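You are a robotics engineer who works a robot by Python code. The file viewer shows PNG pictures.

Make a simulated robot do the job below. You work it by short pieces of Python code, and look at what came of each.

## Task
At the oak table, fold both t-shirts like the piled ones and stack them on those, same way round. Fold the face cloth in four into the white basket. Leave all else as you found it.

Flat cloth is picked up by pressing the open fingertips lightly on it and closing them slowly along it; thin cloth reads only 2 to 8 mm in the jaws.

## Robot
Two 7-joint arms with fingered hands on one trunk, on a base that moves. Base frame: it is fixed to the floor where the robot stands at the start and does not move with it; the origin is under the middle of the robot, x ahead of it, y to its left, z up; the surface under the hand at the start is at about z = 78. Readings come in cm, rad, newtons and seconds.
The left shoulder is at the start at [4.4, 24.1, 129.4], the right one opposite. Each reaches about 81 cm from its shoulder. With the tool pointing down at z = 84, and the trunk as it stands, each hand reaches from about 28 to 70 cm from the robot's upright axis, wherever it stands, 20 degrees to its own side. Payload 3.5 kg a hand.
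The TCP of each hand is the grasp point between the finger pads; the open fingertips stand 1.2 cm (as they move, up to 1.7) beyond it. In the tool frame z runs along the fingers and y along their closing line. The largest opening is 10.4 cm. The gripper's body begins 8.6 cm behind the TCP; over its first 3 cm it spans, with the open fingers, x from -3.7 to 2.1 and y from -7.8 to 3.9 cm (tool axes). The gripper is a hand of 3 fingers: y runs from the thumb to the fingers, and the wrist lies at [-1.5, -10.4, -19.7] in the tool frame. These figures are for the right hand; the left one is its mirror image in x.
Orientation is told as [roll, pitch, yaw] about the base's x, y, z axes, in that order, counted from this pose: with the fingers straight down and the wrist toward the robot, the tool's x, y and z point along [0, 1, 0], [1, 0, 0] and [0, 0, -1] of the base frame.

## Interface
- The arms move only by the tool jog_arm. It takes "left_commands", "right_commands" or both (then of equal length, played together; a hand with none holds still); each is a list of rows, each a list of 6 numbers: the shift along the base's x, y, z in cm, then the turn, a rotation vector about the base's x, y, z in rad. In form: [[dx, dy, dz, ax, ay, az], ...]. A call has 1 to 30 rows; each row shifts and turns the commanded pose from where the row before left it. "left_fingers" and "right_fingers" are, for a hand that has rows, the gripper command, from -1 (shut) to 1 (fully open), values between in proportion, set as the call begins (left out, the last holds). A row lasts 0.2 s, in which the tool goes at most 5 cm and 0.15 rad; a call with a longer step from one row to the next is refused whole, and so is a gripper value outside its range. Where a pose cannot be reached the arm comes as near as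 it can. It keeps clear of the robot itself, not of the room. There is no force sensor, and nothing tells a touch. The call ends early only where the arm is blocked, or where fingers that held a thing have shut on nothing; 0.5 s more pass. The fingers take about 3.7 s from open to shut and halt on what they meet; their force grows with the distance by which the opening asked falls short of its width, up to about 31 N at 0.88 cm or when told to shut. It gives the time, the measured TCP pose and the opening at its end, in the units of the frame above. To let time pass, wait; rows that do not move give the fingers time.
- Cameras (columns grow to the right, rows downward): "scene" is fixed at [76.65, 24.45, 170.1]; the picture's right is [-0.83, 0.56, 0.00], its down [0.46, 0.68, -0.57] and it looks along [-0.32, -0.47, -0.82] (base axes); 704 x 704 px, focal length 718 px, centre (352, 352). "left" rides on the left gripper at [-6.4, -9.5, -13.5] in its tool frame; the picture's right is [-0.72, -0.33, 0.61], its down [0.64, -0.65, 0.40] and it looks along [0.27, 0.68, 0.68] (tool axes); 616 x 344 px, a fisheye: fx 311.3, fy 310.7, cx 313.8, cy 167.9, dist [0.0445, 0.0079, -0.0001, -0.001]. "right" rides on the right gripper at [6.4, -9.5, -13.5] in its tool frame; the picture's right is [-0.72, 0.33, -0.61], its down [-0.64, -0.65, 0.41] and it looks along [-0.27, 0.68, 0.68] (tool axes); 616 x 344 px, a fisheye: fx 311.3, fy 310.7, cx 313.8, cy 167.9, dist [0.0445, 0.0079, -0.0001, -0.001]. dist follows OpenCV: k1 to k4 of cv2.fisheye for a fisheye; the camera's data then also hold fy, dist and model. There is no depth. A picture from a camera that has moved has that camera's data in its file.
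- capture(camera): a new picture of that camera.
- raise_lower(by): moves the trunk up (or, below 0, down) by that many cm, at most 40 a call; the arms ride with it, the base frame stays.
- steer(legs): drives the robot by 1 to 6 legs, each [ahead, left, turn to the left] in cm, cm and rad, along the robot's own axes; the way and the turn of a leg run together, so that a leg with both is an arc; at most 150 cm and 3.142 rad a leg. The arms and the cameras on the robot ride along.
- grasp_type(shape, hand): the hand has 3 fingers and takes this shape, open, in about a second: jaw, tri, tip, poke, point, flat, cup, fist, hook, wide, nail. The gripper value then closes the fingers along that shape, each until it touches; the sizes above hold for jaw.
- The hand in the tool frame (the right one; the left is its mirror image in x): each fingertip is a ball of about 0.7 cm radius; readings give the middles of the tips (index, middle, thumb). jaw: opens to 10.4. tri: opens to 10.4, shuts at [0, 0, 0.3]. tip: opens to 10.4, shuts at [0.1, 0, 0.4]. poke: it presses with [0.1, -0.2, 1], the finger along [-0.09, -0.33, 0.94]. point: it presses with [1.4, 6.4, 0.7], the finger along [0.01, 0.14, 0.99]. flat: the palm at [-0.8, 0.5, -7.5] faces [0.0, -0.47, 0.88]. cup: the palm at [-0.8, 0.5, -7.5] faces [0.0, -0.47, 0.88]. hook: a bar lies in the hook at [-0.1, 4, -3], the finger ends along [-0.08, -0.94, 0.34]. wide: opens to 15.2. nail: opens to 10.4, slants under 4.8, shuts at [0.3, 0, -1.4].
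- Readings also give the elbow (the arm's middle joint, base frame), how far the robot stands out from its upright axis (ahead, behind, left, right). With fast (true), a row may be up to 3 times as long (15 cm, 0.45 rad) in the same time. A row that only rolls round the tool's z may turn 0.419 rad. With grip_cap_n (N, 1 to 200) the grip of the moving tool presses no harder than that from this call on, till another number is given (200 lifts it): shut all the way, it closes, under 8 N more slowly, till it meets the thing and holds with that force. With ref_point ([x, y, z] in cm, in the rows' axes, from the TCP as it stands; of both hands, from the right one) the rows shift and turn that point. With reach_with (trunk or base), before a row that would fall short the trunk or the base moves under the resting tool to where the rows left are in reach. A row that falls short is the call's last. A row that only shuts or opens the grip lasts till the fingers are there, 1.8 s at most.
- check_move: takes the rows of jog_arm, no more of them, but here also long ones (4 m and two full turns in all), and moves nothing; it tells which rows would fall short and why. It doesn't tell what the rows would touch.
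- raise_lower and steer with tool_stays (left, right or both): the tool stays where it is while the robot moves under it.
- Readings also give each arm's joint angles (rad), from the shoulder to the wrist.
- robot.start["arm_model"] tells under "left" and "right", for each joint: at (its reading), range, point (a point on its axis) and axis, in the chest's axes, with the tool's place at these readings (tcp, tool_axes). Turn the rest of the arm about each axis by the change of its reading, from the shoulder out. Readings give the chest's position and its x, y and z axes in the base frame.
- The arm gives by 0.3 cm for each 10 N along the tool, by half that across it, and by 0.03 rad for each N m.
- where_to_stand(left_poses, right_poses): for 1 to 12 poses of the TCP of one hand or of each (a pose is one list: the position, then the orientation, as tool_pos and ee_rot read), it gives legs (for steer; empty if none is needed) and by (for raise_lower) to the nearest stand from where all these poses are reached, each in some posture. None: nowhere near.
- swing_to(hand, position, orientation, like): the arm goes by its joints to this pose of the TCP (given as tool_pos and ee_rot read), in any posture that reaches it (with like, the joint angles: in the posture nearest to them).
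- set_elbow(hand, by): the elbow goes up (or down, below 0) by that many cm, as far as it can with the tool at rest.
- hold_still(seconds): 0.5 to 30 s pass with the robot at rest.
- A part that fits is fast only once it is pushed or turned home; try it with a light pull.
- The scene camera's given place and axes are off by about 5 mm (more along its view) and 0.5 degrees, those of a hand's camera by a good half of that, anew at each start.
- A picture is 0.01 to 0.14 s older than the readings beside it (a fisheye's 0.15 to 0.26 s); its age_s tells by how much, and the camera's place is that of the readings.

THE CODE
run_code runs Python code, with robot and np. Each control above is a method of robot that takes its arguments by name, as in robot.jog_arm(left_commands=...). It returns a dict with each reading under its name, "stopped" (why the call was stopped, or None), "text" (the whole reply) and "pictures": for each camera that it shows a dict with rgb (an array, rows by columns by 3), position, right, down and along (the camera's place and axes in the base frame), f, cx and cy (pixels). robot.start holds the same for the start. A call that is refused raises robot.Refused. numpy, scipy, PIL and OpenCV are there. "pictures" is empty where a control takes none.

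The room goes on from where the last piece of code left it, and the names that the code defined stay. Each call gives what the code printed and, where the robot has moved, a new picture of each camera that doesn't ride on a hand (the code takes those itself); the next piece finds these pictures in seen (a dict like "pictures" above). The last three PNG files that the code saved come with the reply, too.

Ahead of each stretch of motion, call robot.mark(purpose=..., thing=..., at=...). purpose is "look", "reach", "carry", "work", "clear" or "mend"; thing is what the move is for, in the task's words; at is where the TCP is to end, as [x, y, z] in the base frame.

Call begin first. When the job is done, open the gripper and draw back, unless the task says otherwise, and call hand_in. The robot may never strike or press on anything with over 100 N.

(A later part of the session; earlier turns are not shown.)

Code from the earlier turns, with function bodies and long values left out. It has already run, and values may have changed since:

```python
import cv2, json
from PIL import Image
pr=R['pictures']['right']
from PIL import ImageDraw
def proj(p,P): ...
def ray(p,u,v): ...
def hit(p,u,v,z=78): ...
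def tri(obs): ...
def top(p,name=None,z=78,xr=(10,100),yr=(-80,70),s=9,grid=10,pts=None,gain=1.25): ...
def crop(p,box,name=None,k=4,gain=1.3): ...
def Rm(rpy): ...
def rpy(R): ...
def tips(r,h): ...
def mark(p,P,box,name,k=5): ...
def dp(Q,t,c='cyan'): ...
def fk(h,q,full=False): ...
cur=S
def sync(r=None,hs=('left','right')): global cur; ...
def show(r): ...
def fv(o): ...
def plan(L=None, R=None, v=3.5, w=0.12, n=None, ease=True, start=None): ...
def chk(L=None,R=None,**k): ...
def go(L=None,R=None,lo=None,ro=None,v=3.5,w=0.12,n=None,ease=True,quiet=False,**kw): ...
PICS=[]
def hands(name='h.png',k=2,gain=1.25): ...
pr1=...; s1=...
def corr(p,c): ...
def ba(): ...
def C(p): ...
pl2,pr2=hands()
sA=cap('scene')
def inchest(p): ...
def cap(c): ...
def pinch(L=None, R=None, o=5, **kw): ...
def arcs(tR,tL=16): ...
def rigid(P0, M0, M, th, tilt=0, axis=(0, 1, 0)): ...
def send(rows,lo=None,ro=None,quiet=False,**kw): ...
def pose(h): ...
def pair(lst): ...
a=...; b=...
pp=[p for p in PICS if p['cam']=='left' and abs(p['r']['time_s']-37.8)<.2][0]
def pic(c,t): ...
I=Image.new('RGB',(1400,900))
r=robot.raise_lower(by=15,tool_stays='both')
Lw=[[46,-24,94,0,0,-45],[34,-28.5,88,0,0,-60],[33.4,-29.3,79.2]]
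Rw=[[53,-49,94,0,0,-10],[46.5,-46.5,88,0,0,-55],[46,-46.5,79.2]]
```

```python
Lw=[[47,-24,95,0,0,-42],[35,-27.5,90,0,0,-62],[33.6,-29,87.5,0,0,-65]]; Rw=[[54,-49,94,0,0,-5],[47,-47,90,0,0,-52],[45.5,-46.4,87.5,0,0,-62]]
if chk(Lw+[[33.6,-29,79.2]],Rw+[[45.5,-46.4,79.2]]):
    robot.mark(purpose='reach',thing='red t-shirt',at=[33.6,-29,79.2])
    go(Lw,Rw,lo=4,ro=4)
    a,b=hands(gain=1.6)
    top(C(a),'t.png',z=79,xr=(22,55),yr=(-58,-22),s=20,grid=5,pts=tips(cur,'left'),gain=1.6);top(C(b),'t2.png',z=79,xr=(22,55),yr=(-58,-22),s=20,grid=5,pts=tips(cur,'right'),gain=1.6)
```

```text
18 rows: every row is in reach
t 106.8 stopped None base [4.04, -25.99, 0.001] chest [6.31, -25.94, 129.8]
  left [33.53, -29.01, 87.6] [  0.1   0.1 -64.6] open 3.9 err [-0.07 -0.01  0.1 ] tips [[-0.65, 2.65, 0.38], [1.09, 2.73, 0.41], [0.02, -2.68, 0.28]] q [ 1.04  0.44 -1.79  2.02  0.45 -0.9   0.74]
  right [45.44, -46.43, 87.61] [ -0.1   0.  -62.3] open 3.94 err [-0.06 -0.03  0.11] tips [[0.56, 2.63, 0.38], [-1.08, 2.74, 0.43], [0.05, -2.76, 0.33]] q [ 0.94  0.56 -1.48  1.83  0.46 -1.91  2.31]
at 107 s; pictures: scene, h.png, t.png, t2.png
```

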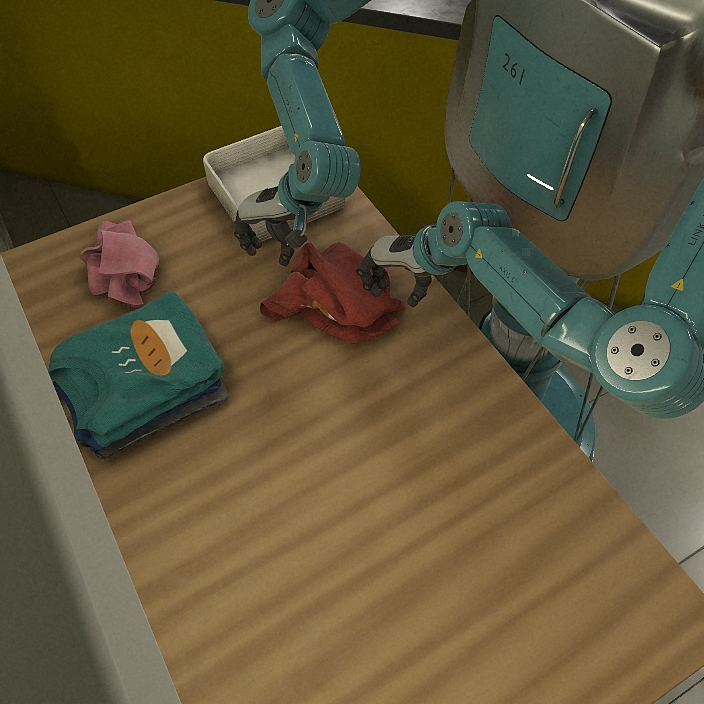

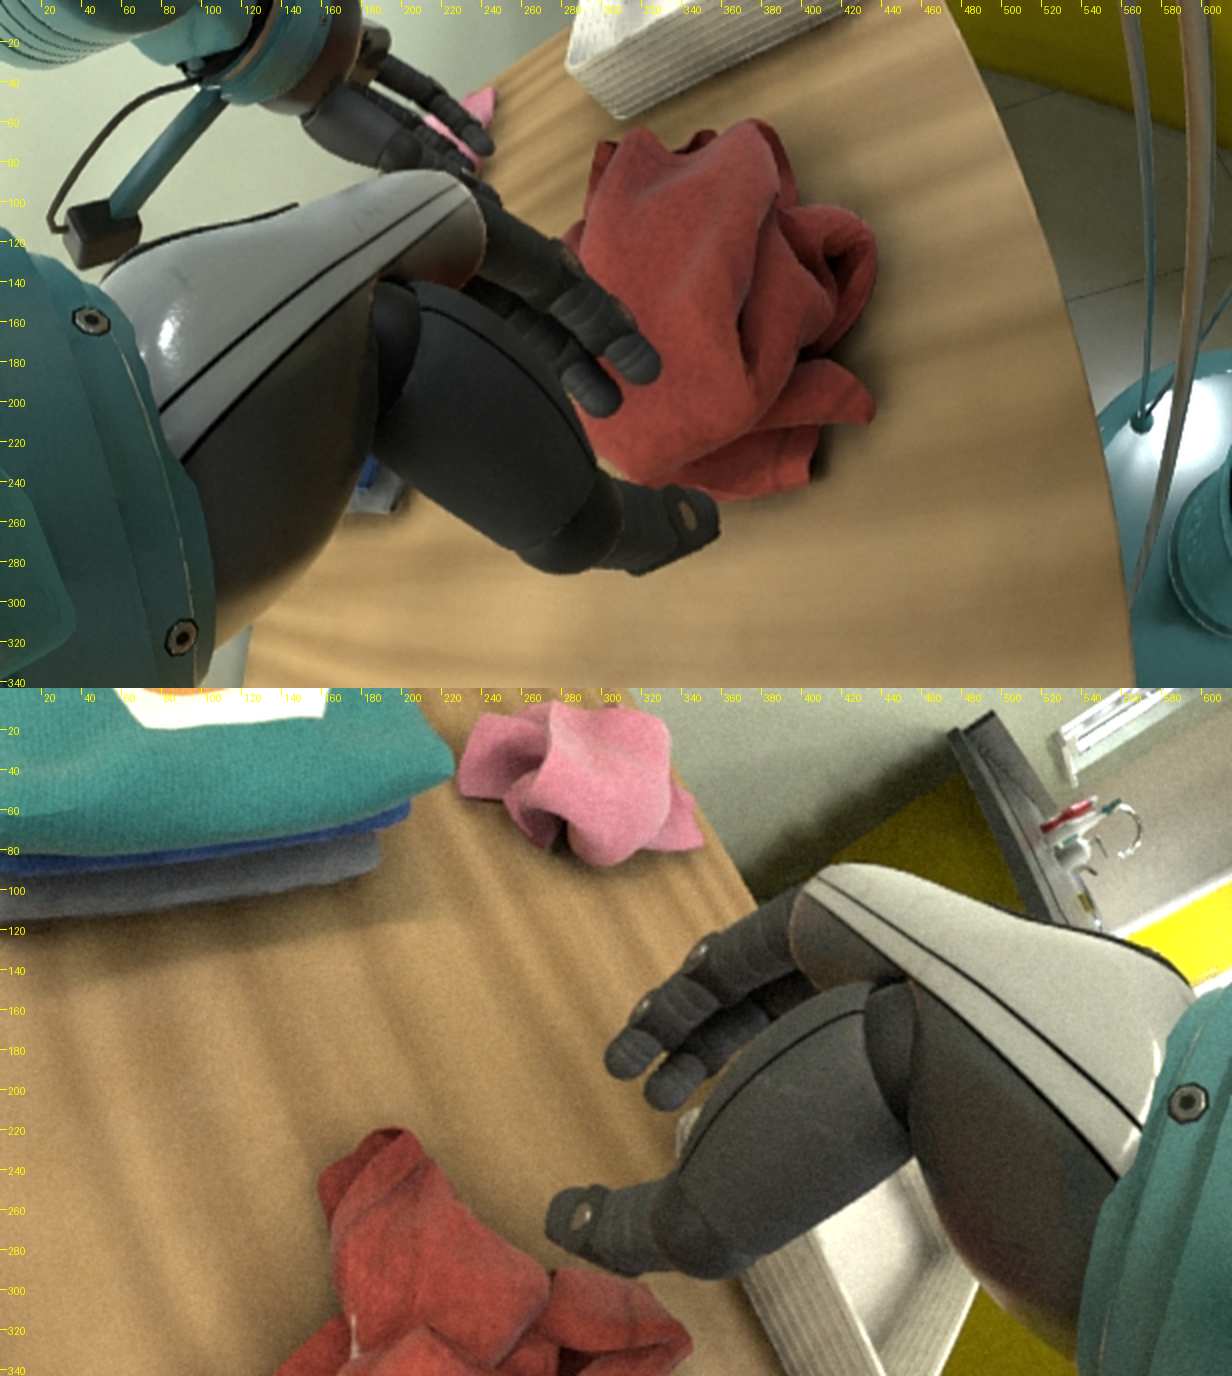

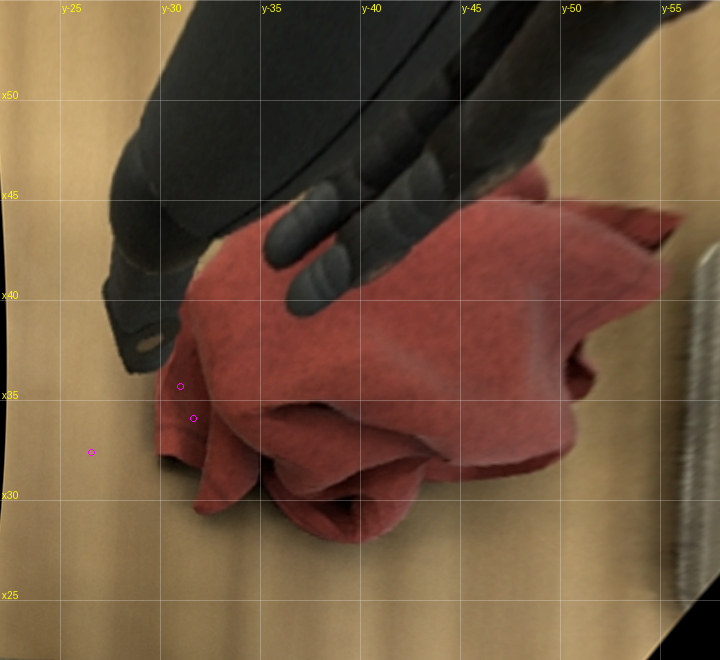

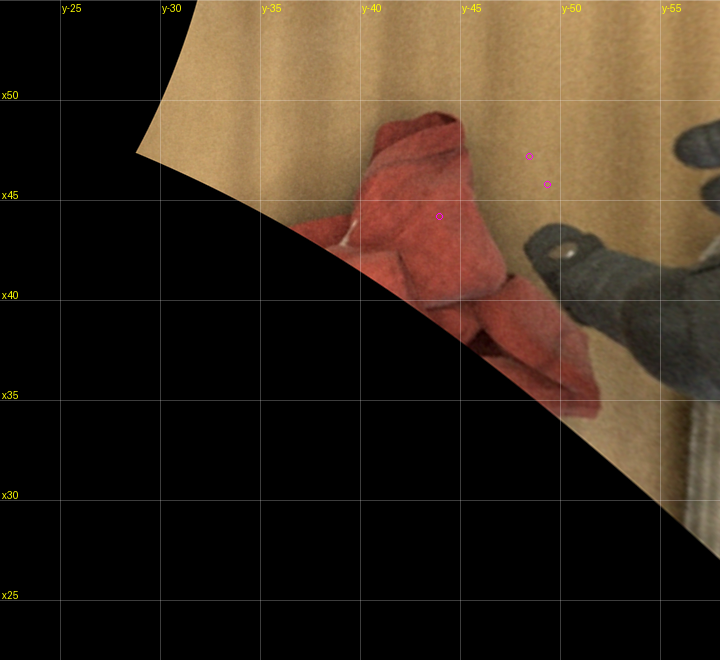

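```python
Lw=[[32.9,-27.2,84.5],[32.8,-27.4,81],[33.3,-29.4,80.4],[33.3,-29.6,79.2]]; Rw=[[45.1,-45.9,84.5],[45,-45.8,81.5],[45,-45.8,80.4],[45,-45.8,79.3]]
go(Lw,Rw,v=1.4)
a,b=hands('h0.png',k=1,gain=1.6)
robot.mark(purpose='work',thing='red t-shirt',at=[33.6,-30.2,79.2])
pinch([.3,-.6,0],[-.5,1,0],o=4.5)
a,b=hands(gain=1.6)
```

```text
t 109.1 stopped None base [4.04, -25.99, 0.001] chest [6.28, -25.92, 129.78]
  left [33.24, -29.58, 79.37] [  0.1   0.  -64.6] open 3.94 err [-0.06  0.02  0.17] tips [[-0.61, 2.6, 0.38], [1.09, 2.73, 0.41], [0.0, -2.9, 0.29]] q [ 0.9   0.37 -1.83  1.76  0.31 -0.73  0.74]
  right [45.07, -45.79, 79.68] [  0.1   0.3 -62.1] open 3.9 err [0.07 0.01 0.38] tips [[0.56, 2.63, 0.38], [-1.08, 2.74, 0.43], [0.05, -2.76, 0.33]] q [ 0.84  0.47 -1.55  1.59  0.37 -1.72  2.35]
t 111.7 stopped None base [4.04, -25.99, 0.001] chest [6.29, -25.91, 129.76]
  left [33.51, -30.21, 79.37] [  0.1   0.1 -64.6] open 0.0 err [-0.09 -0.01  0.17] tips [[-0.61, 0.26, 0.46], [1.15, -0.07, 0.4], [-0.02, -0.95, 0.42]] q [ 0.9   0.35 -1.83  1.74  0.33 -0.73  0.74]
  right [44.48, -44.75, 79.58] [  0.1   0.2 -62.1] open 0.0 err [-0.02  0.05  0.28] tips [[0.69, 0.14, 0.42], [-1.12, -0.01, 0.3], [-0.12, -0.86, 0.31]] q [ 0.83  0.45 -1.55  1.59  0.36 -1.74  2.37]
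at 112 s; pictures: scene, h0.png, h.png
```

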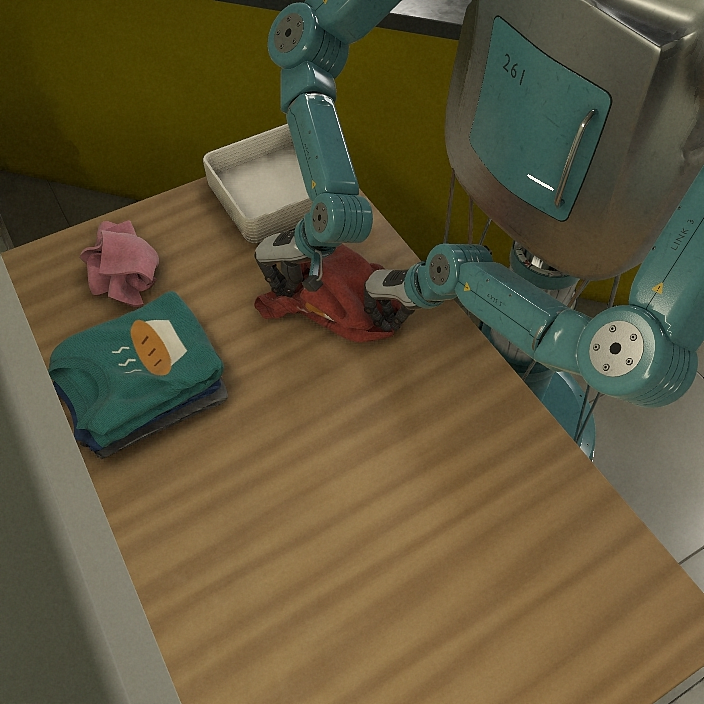

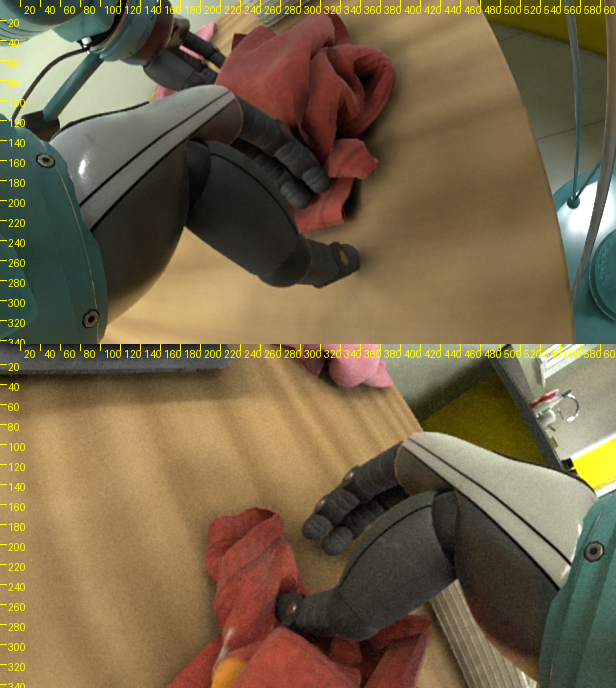

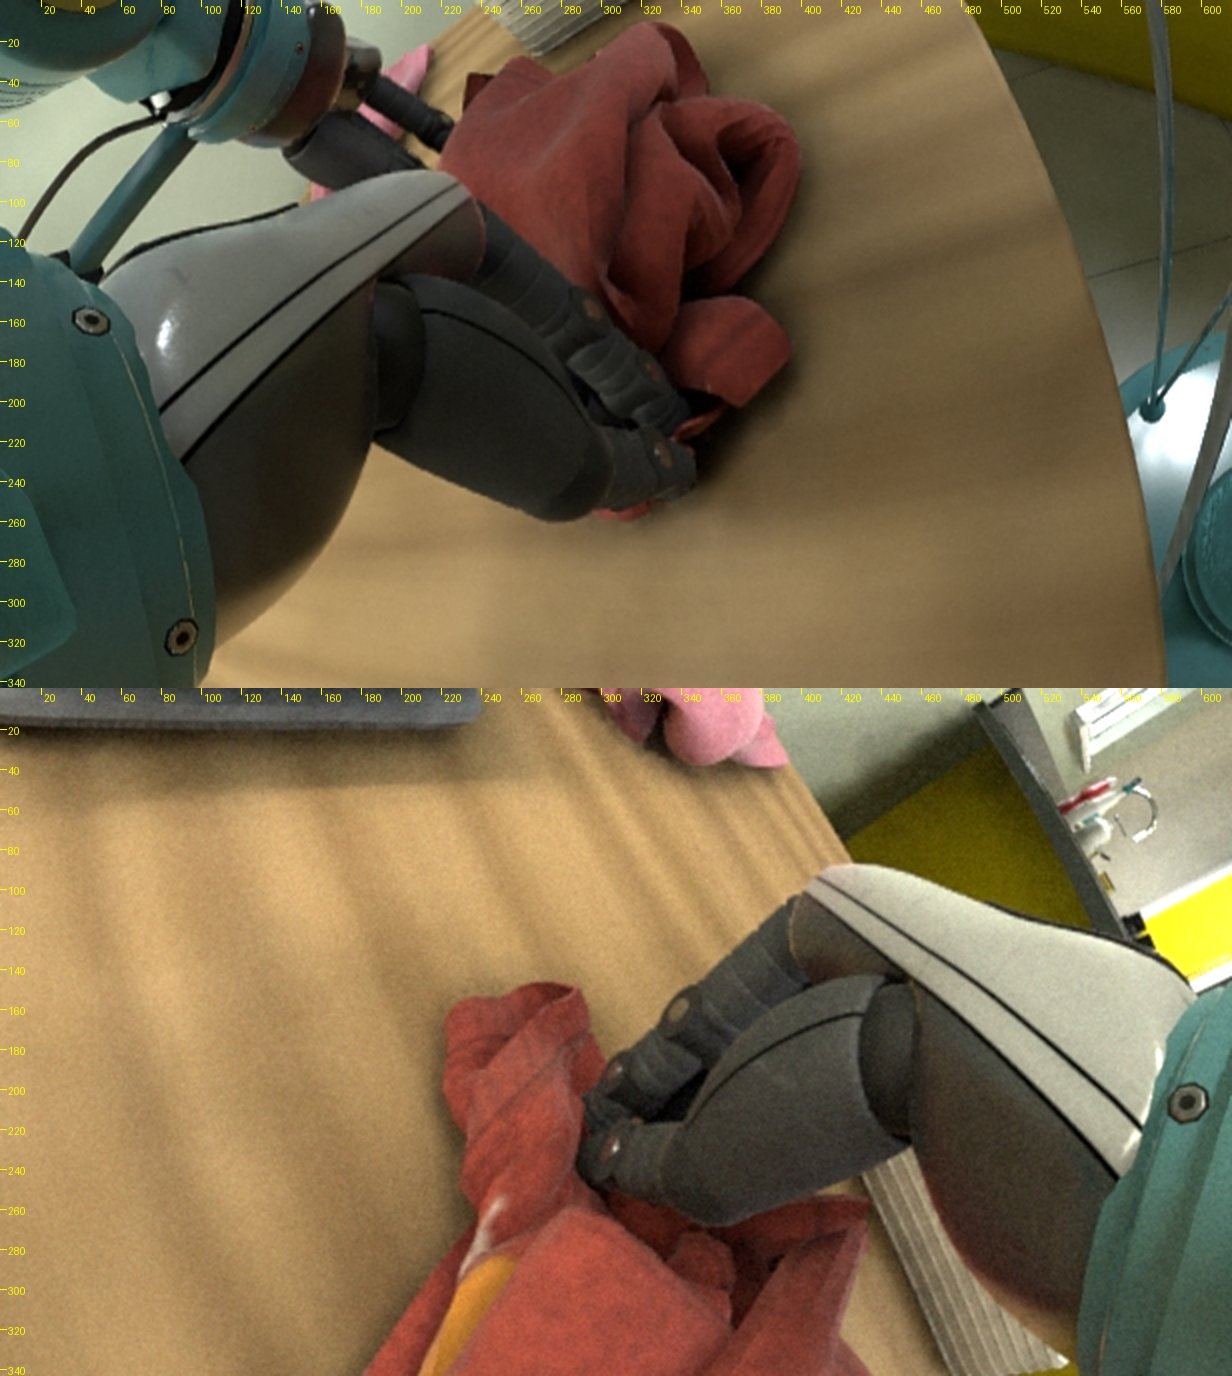

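```python
b0=b
robot.mark(purpose='work',thing='red t-shirt',at=[35,-27,84])
go([[35,-27.5,83.5]],[[45,-44.7,83.5]],v=1.5)
a,b=hands(gain=1.7)
I=Image.new('RGB',(1400,800)); I.paste(crop(b0,(230,140,370,300),None,5,2.2),(0,0)); I.paste(crop(b,(230,140,370,300),None,5,2.2),(700,0)); I.save('a.png')
```

```text
t 113.4 stopped None base [4.04, -25.99, 0.001] chest [6.33, -25.93, 129.75]
  left [34.96, -27.5, 83.63] [  0.    0.  -64.5] open 0.0 err [-0.04  0.    0.13] tips [[-0.6, 0.22, 0.44], [1.15, -0.07, 0.4], [-0.02, -0.95, 0.42]] q [ 1.    0.46 -1.82  1.9   0.43 -0.77  0.7 ]
  right [44.89, -44.71, 83.55] [ -0.1   0.1 -62.1] open 0.0 err [-0.11 -0.01  0.05] tips [[0.69, 0.12, 0.39], [-0.85, 0.0, 0.33], [-0.18, -0.88, 0.24]] q [ 0.89  0.48 -1.53  1.71  0.42 -1.84  2.36]
at 114 s; pictures: scene, h.png, a.png
```

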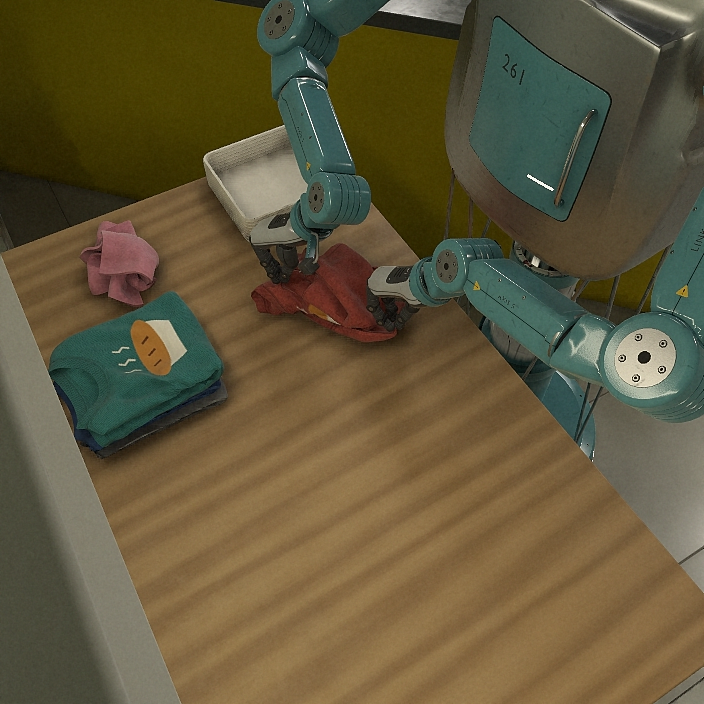

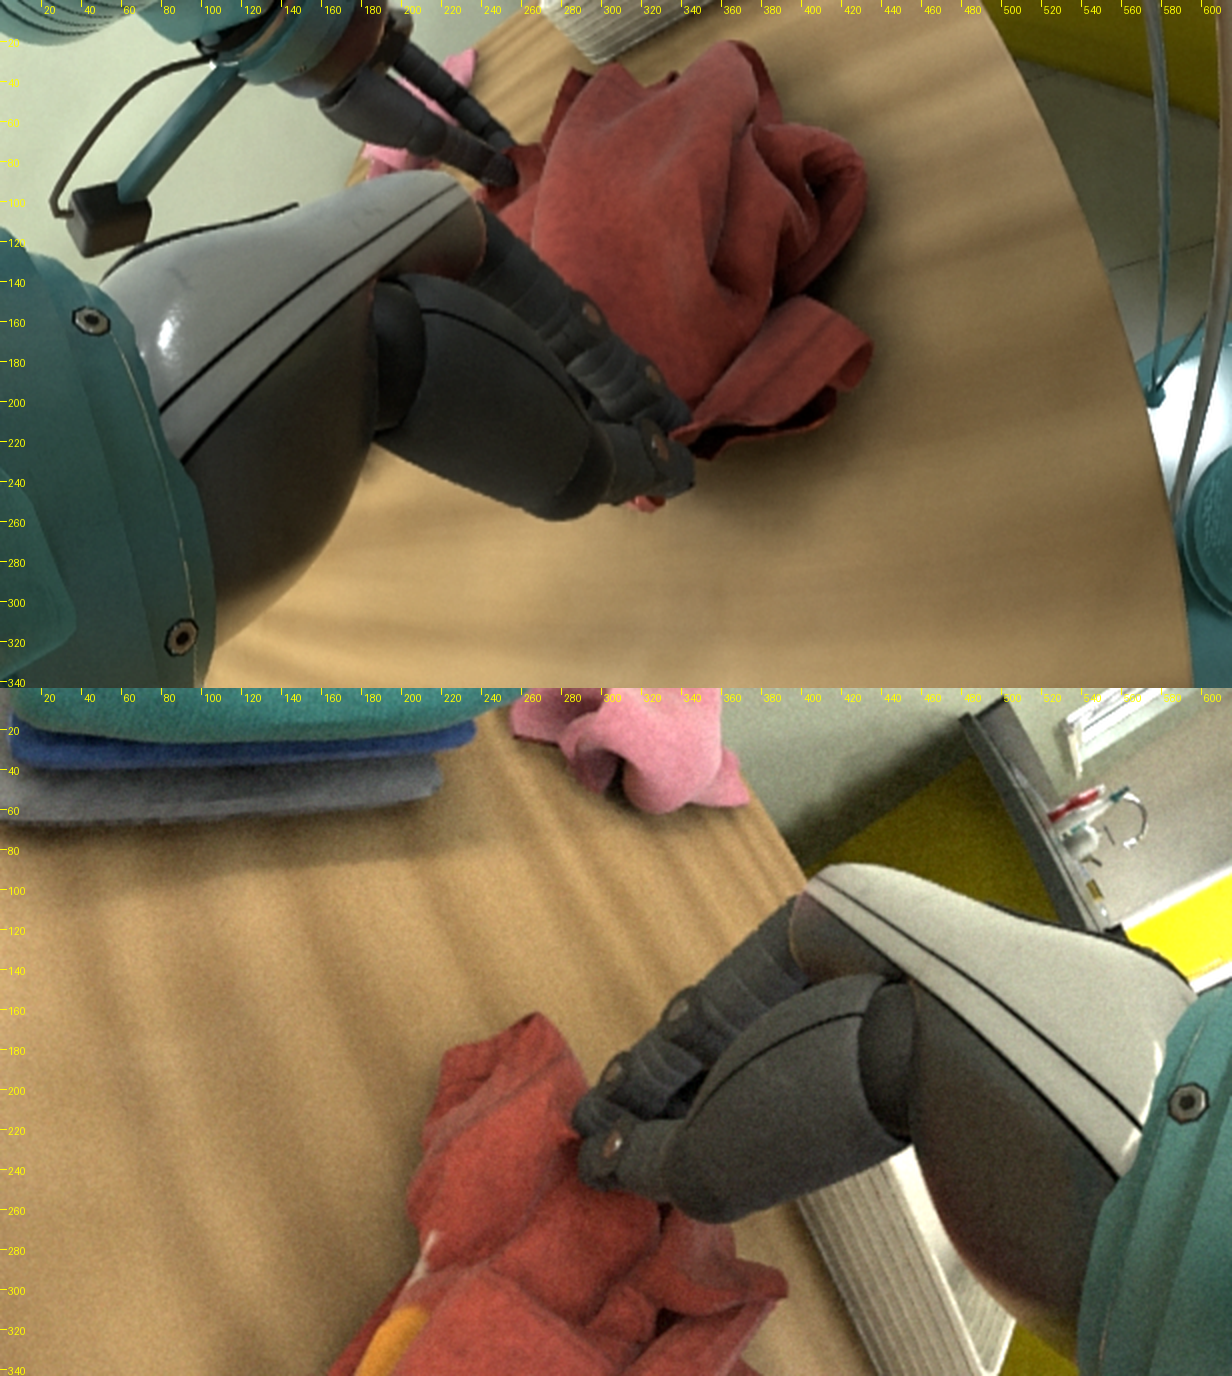

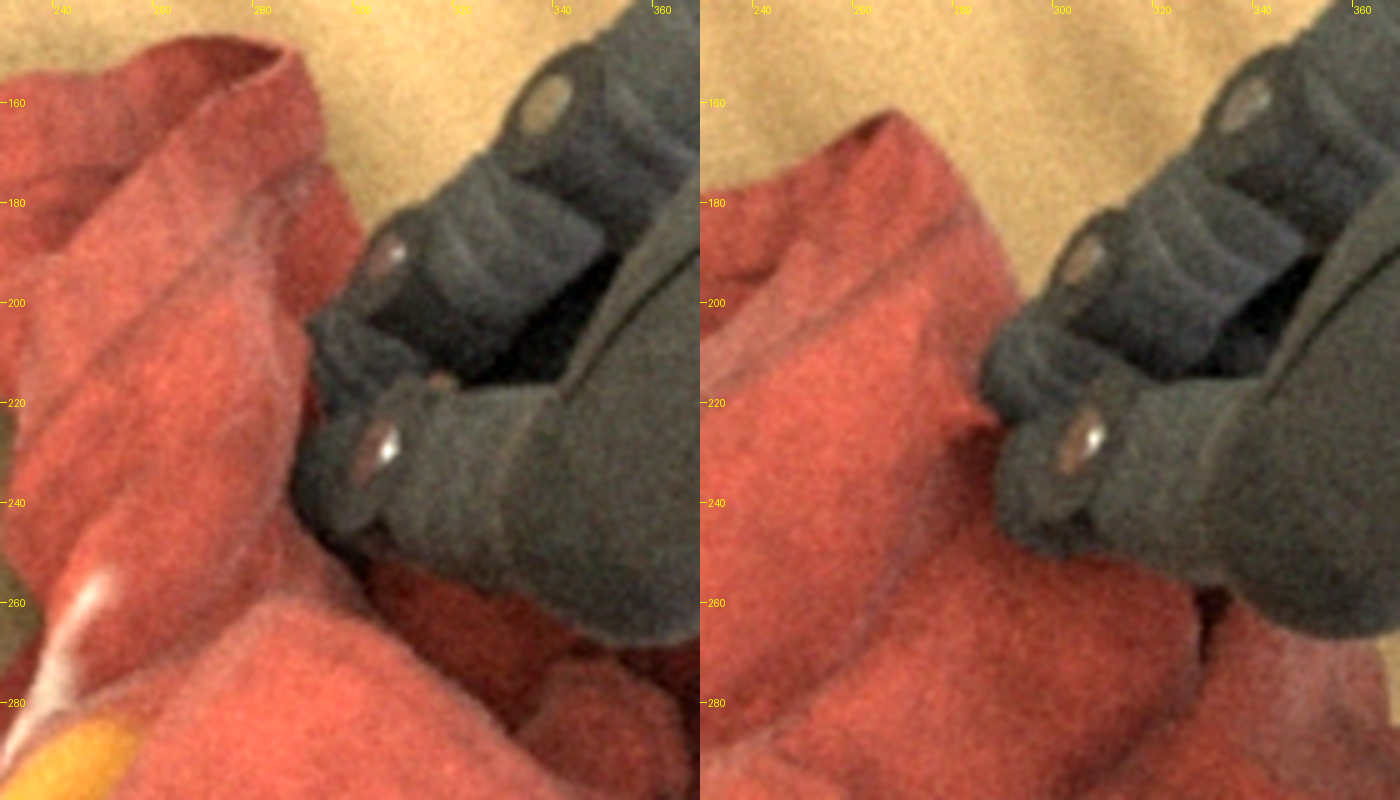

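```python
Lw=[[40,-21,90,0,-5,-72],[45,-13,100,0,-15,-85],[47,-7,111,0,-25,-92],[47,-3,120,0,-30,-95]]
Rw=[[46,-44,92,0,-2,-50],[47,-42,104,0,-10,-30],[47,-39,117,0,-20,-10],[47,-36,127,0,-28,5]]
if chk(Lw,Rw,v=2.6):
    robot.mark(purpose='work',thing='red t-shirt',at=[47,-36,127])
    go(Lw,Rw,v=2.6); print(cur['left_elbow'],cur['right_elbow'])
    a,b=hands(gain=1.5)
```

```text
20 rows: every row is in reach
t 120.8 stopped None base [4.04, -25.99, 0.001] chest [6.37, -25.93, 129.57]
  left [46.91, -3.0, 120.12] [ -0.2 -29.9 -94.7] open 0.0 err [-0.09 -0.    0.12] tips [[-0.6, 0.22, 0.44], [1.15, -0.07, 0.4], [-0.01, -0.96, 0.26]] q [ 2.12  1.08 -2.17  1.56 -0.15  1.23  1.55]
  right [46.87, -36.05, 127.1] [ -0.1 -27.8   4.8] open 0.0 err [-0.13 -0.05  0.1 ] tips [[0.51, -0.67, 0.14], [-0.92, 0.46, 0.46], [-0.38, -0.27, 0.03]] q [ 2.1   0.69 -1.57  2.45  0.91 -1.62  1.68]
[23.4, 23.6, 135.6] [30.8, -66.9, 140.7]
at 121 s; pictures: scene, h.png
```

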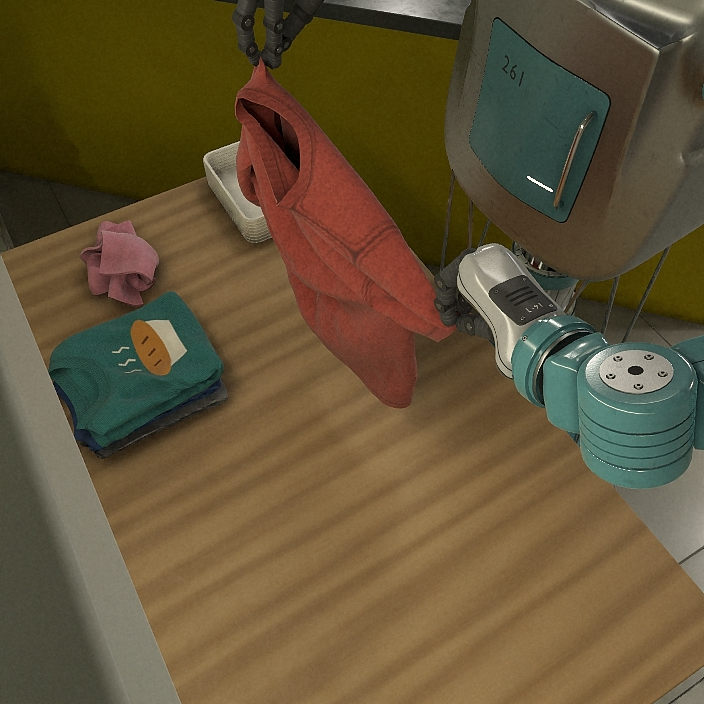

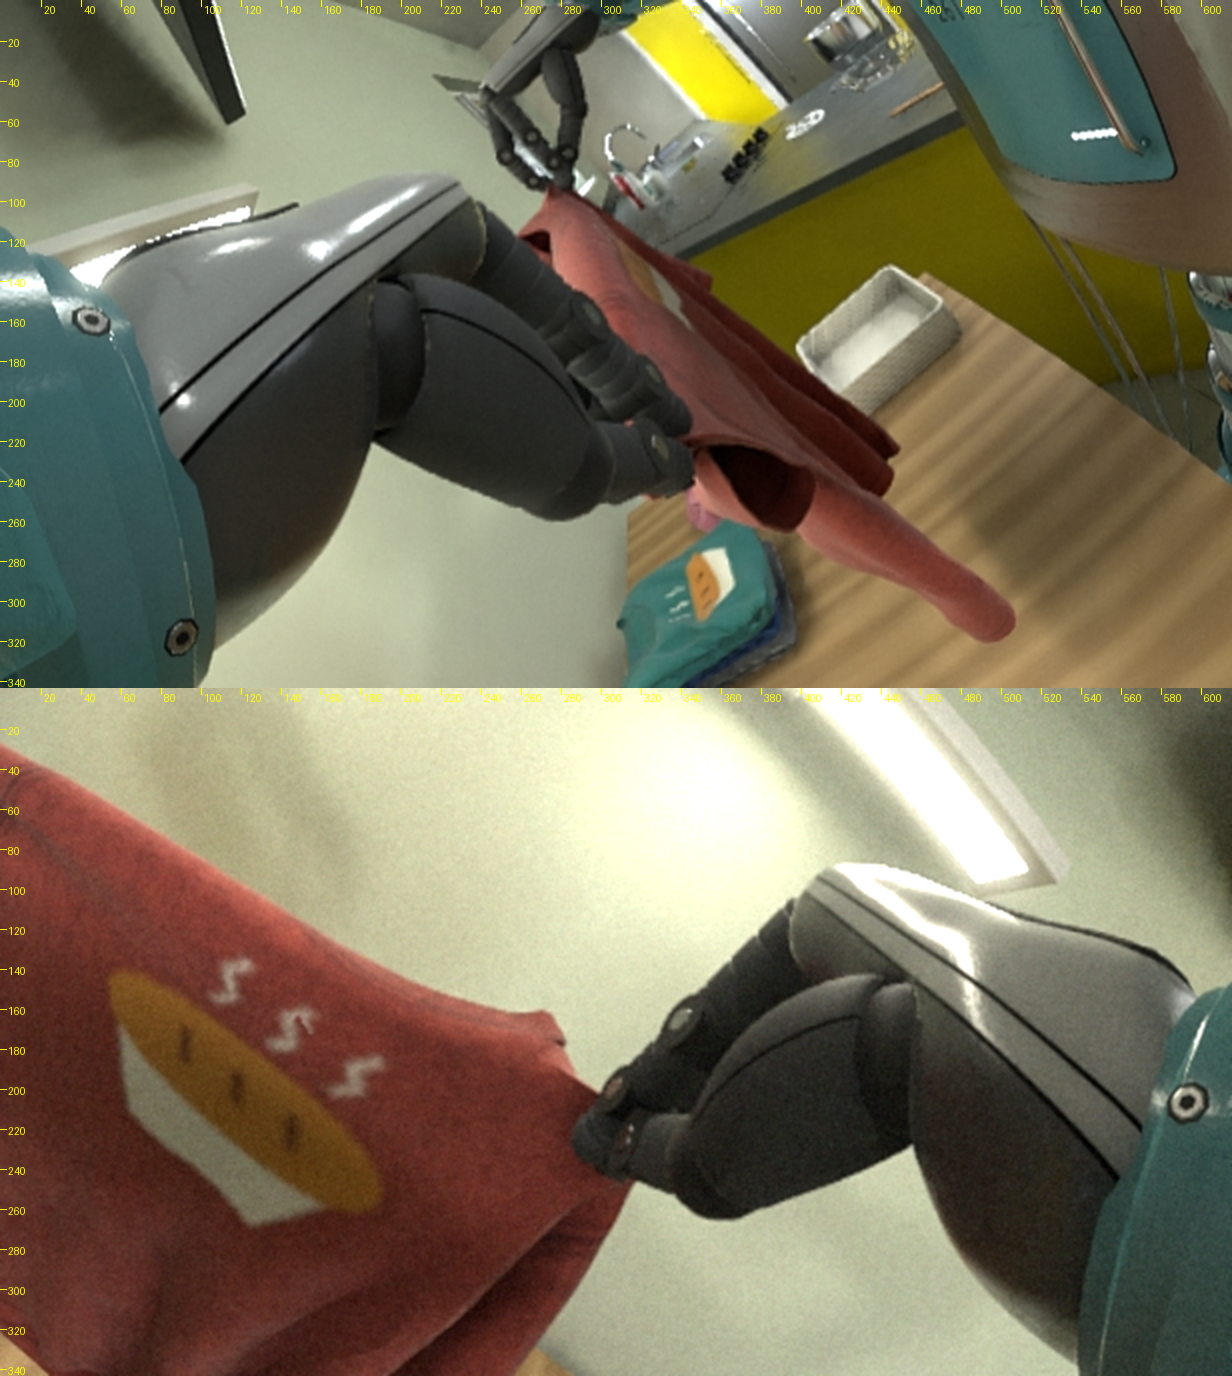

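```python
def front(p,name=None,x=47,yr=(-60,10),zr=(75,135),s=12,gain=1.6):
    ys=np.arange(yr[1],yr[0],-1/s); zs=np.arange(zr[1],zr[0],-1/s); Y,Z=np.meshgrid(ys,zs)
    uv=proj(p,np.stack([np.full_like(Y,x),Y,Z],-1)).astype(np.float32)
    im=np.clip(cv2.remap(p['rgb'],uv[...,0],uv[...,1],cv2.INTER_CUBIC).astype(float)*gain,0,255).astype(np.uint8)
    I=Image.fromarray(im); D=ImageDraw.Draw(I,'RGBA')
    for z in np.arange(np.ceil(zr[0]/5)*5,zr[1],5): D.line([(0,(zr[1]-z)*s),(I.width,(zr[1]-z)*s)],fill=(255,255,255,50)); D.text((2,(zr[1]-z)*s-11),'z%g'%z,fill='yellow')
    for y in np.arange(np.ceil(yr[0]/5)*5,yr[1],5): D.line([((yr[1]-y)*s,0),((yr[1]-y)*s,I.height)],fill=(255,255,255,50)); D.text(((yr[1]-y)*s+2,2),'y%g'%y,fill='yellow')
    if name: I.save(name)
    return I
s=cap('scene'); crop(s,(210,30,500,420),'a.png',k=3,gain=1.7)
front(C(b),'b.png',x=46); front(C(s),'c.png',x=48)
print(tri([(C(s),398,406),(C(a),500,315)]))
```

```text
(array([ 43.90264212, -14.3598622 ,  85.57780445]), [array([-0.4, -3.4]), array([0.8, 3.1])])
at 123 s; pictures: a.png, b.png, c.png
```

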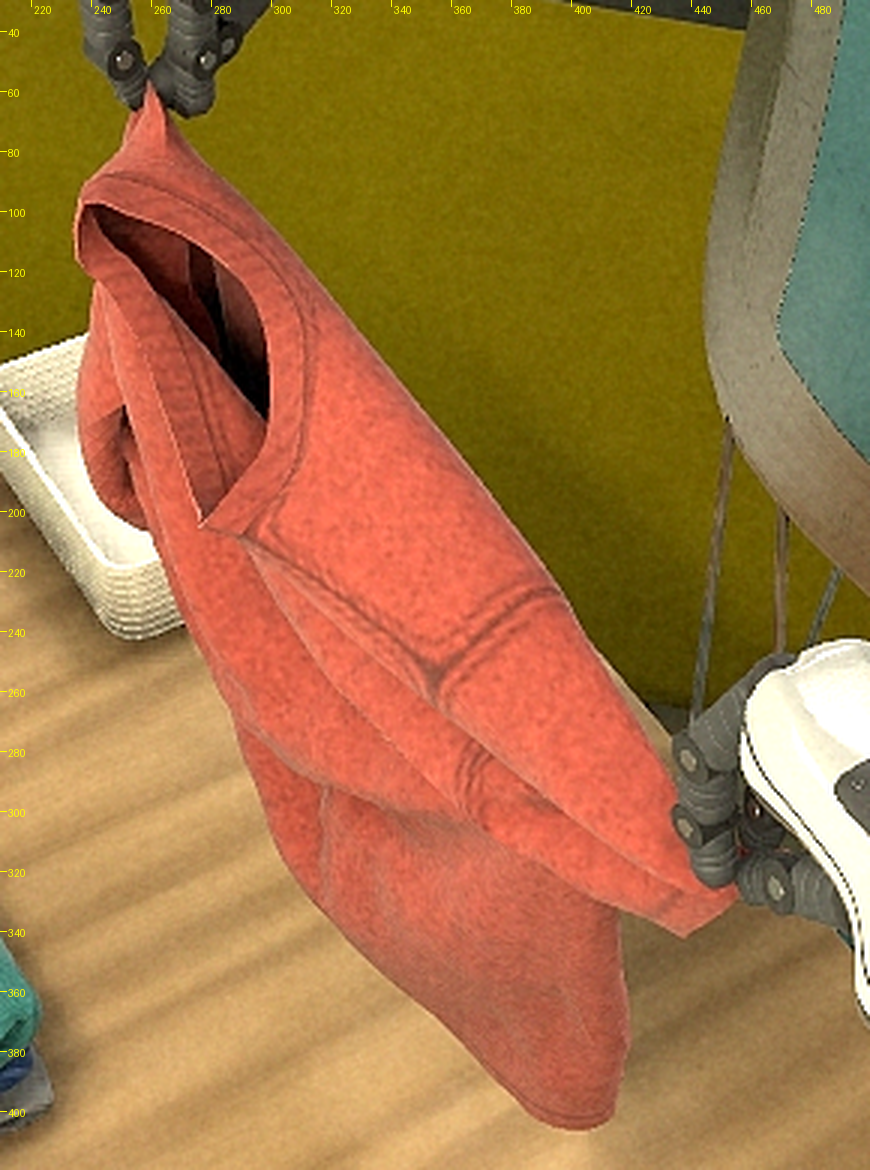

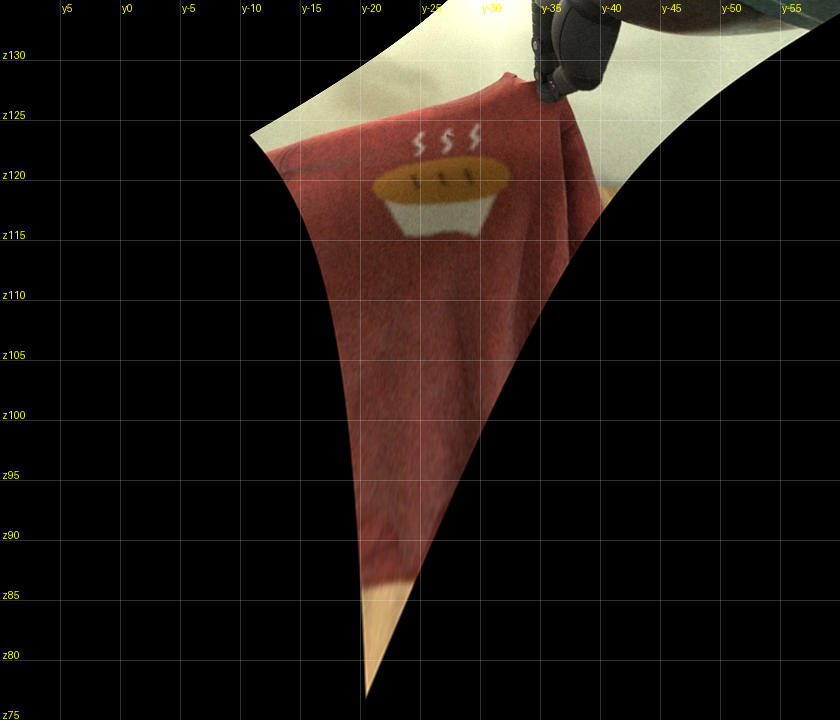

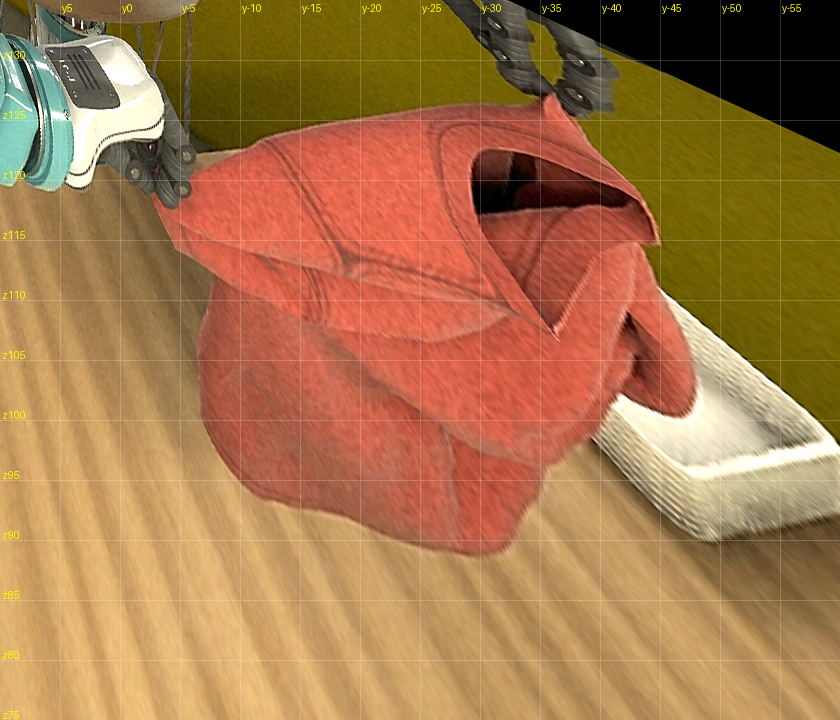

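```python
robot.mark(purpose='carry',thing='red t-shirt',at=[48,-13,127])
r=robot.steer(legs=[[0.5,23,0]]); sync(r); show(r)
Lw=[[60,20.3,122.5,0,-33,-70],[75,20,122.5,0,-35,-42],[73,20,116,0,-30,-45],[60,20.7,102,0,-18,-60],[47,21.5,88.5,0,-8,-78],[39.5,22,81.3,0,0,-85]]
Rw=[[59,-13,126.5,0,-33,5],[73,-13.3,126,0,-35,5],[71,-13.3,119.5,0,-30,5],[58,-12.6,105.5,0,-18,10],[45,-11.8,92,0,-8,20],[34.2,-11.2,81.5,0,0,25]]
chk(Lw,Rw,v=3.5)
```

```text
t 125.1 stopped None base [4.01, -2.85, 0.001] chest [6.83, -2.75, 129.57]
  left [47.34, 20.22, 120.13] [ -0.2 -29.8 -94.6] open 0.0 err [0. 0. 0.] tips [[-0.6, 0.22, 0.44], [1.15, -0.07, 0.4], [-0.01, -0.96, 0.26]] q [ 2.12  1.08 -2.17  1.56 -0.15  1.23  1.55]
  right [47.36, -12.78, 127.05] [ -0.1 -27.8   4.9] open 0.0 err [0. 0. 0.] tips [[0.48, -0.78, -0.09], [-1.12, 0.71, 0.66], [-0.46, 0.0, 0.06]] q [ 2.1   0.69 -1.57  2.45  0.91 -1.62  1.68]
27 rows: every row is in reach
at 125 s; pictures: scene
```

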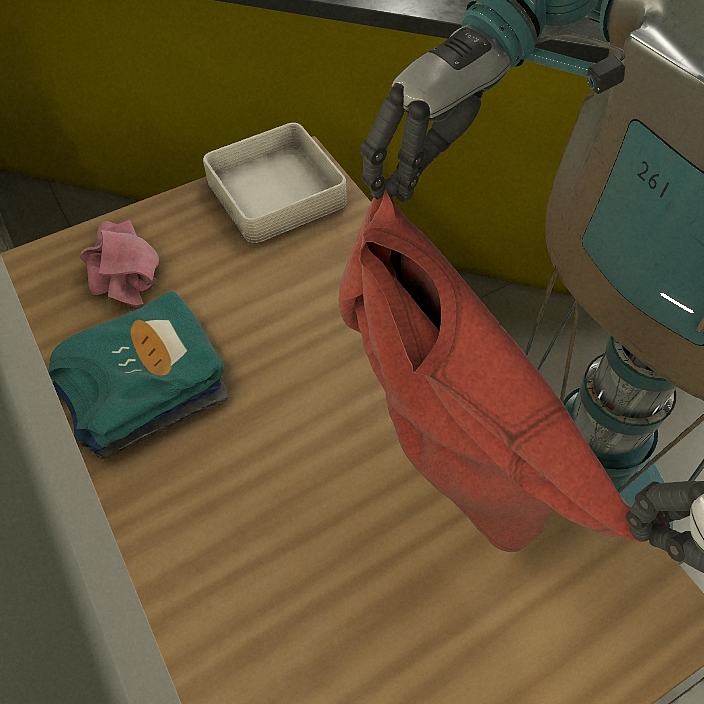

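```python
robot.mark(purpose='work',thing='red t-shirt',at=[34.2,-11.2,81.5])
go(Lw,Rw,v=3.5); print(cur['left_elbow'],cur['right_elbow'])
a,b=hands(gain=1.5); s=cap('scene'); top(C(s),'t.png',z=79,xr=(20,90),yr=(-35,35),s=14,grid=5,gain=1.5)
```

```text
t 131.1 stopped None base [4.01, -2.82, 0.001] chest [6.81, -2.67, 129.64]
  left [39.49, 22.09, 81.28] [ -0.3   0.  -84.9] open 0.0 err [-0.01  0.09 -0.02] tips [[-0.72, 0.19, 0.42], [1.15, -0.07, 0.4], [0.0, -0.84, 0.25]] q [ 1.43  0.92 -2.33  1.63 -0.58  0.35  1.41]
  right [34.19, -11.12, 81.46] [ 0.1 -0.2 24.9] open 0.0 err [-0.01  0.08 -0.04] tips [[0.45, -1.02, -0.16], [-1.12, 0.73, 0.73], [-0.39, 0.09, -0.08]] q [ 1.09  0.57 -2.16  2.09 -0.05 -1.17  1.73]
[27.9, 44.1, 123.4] [30.9, -41.0, 114.4]
at 131 s; pictures: scene, h.png, t.png
```

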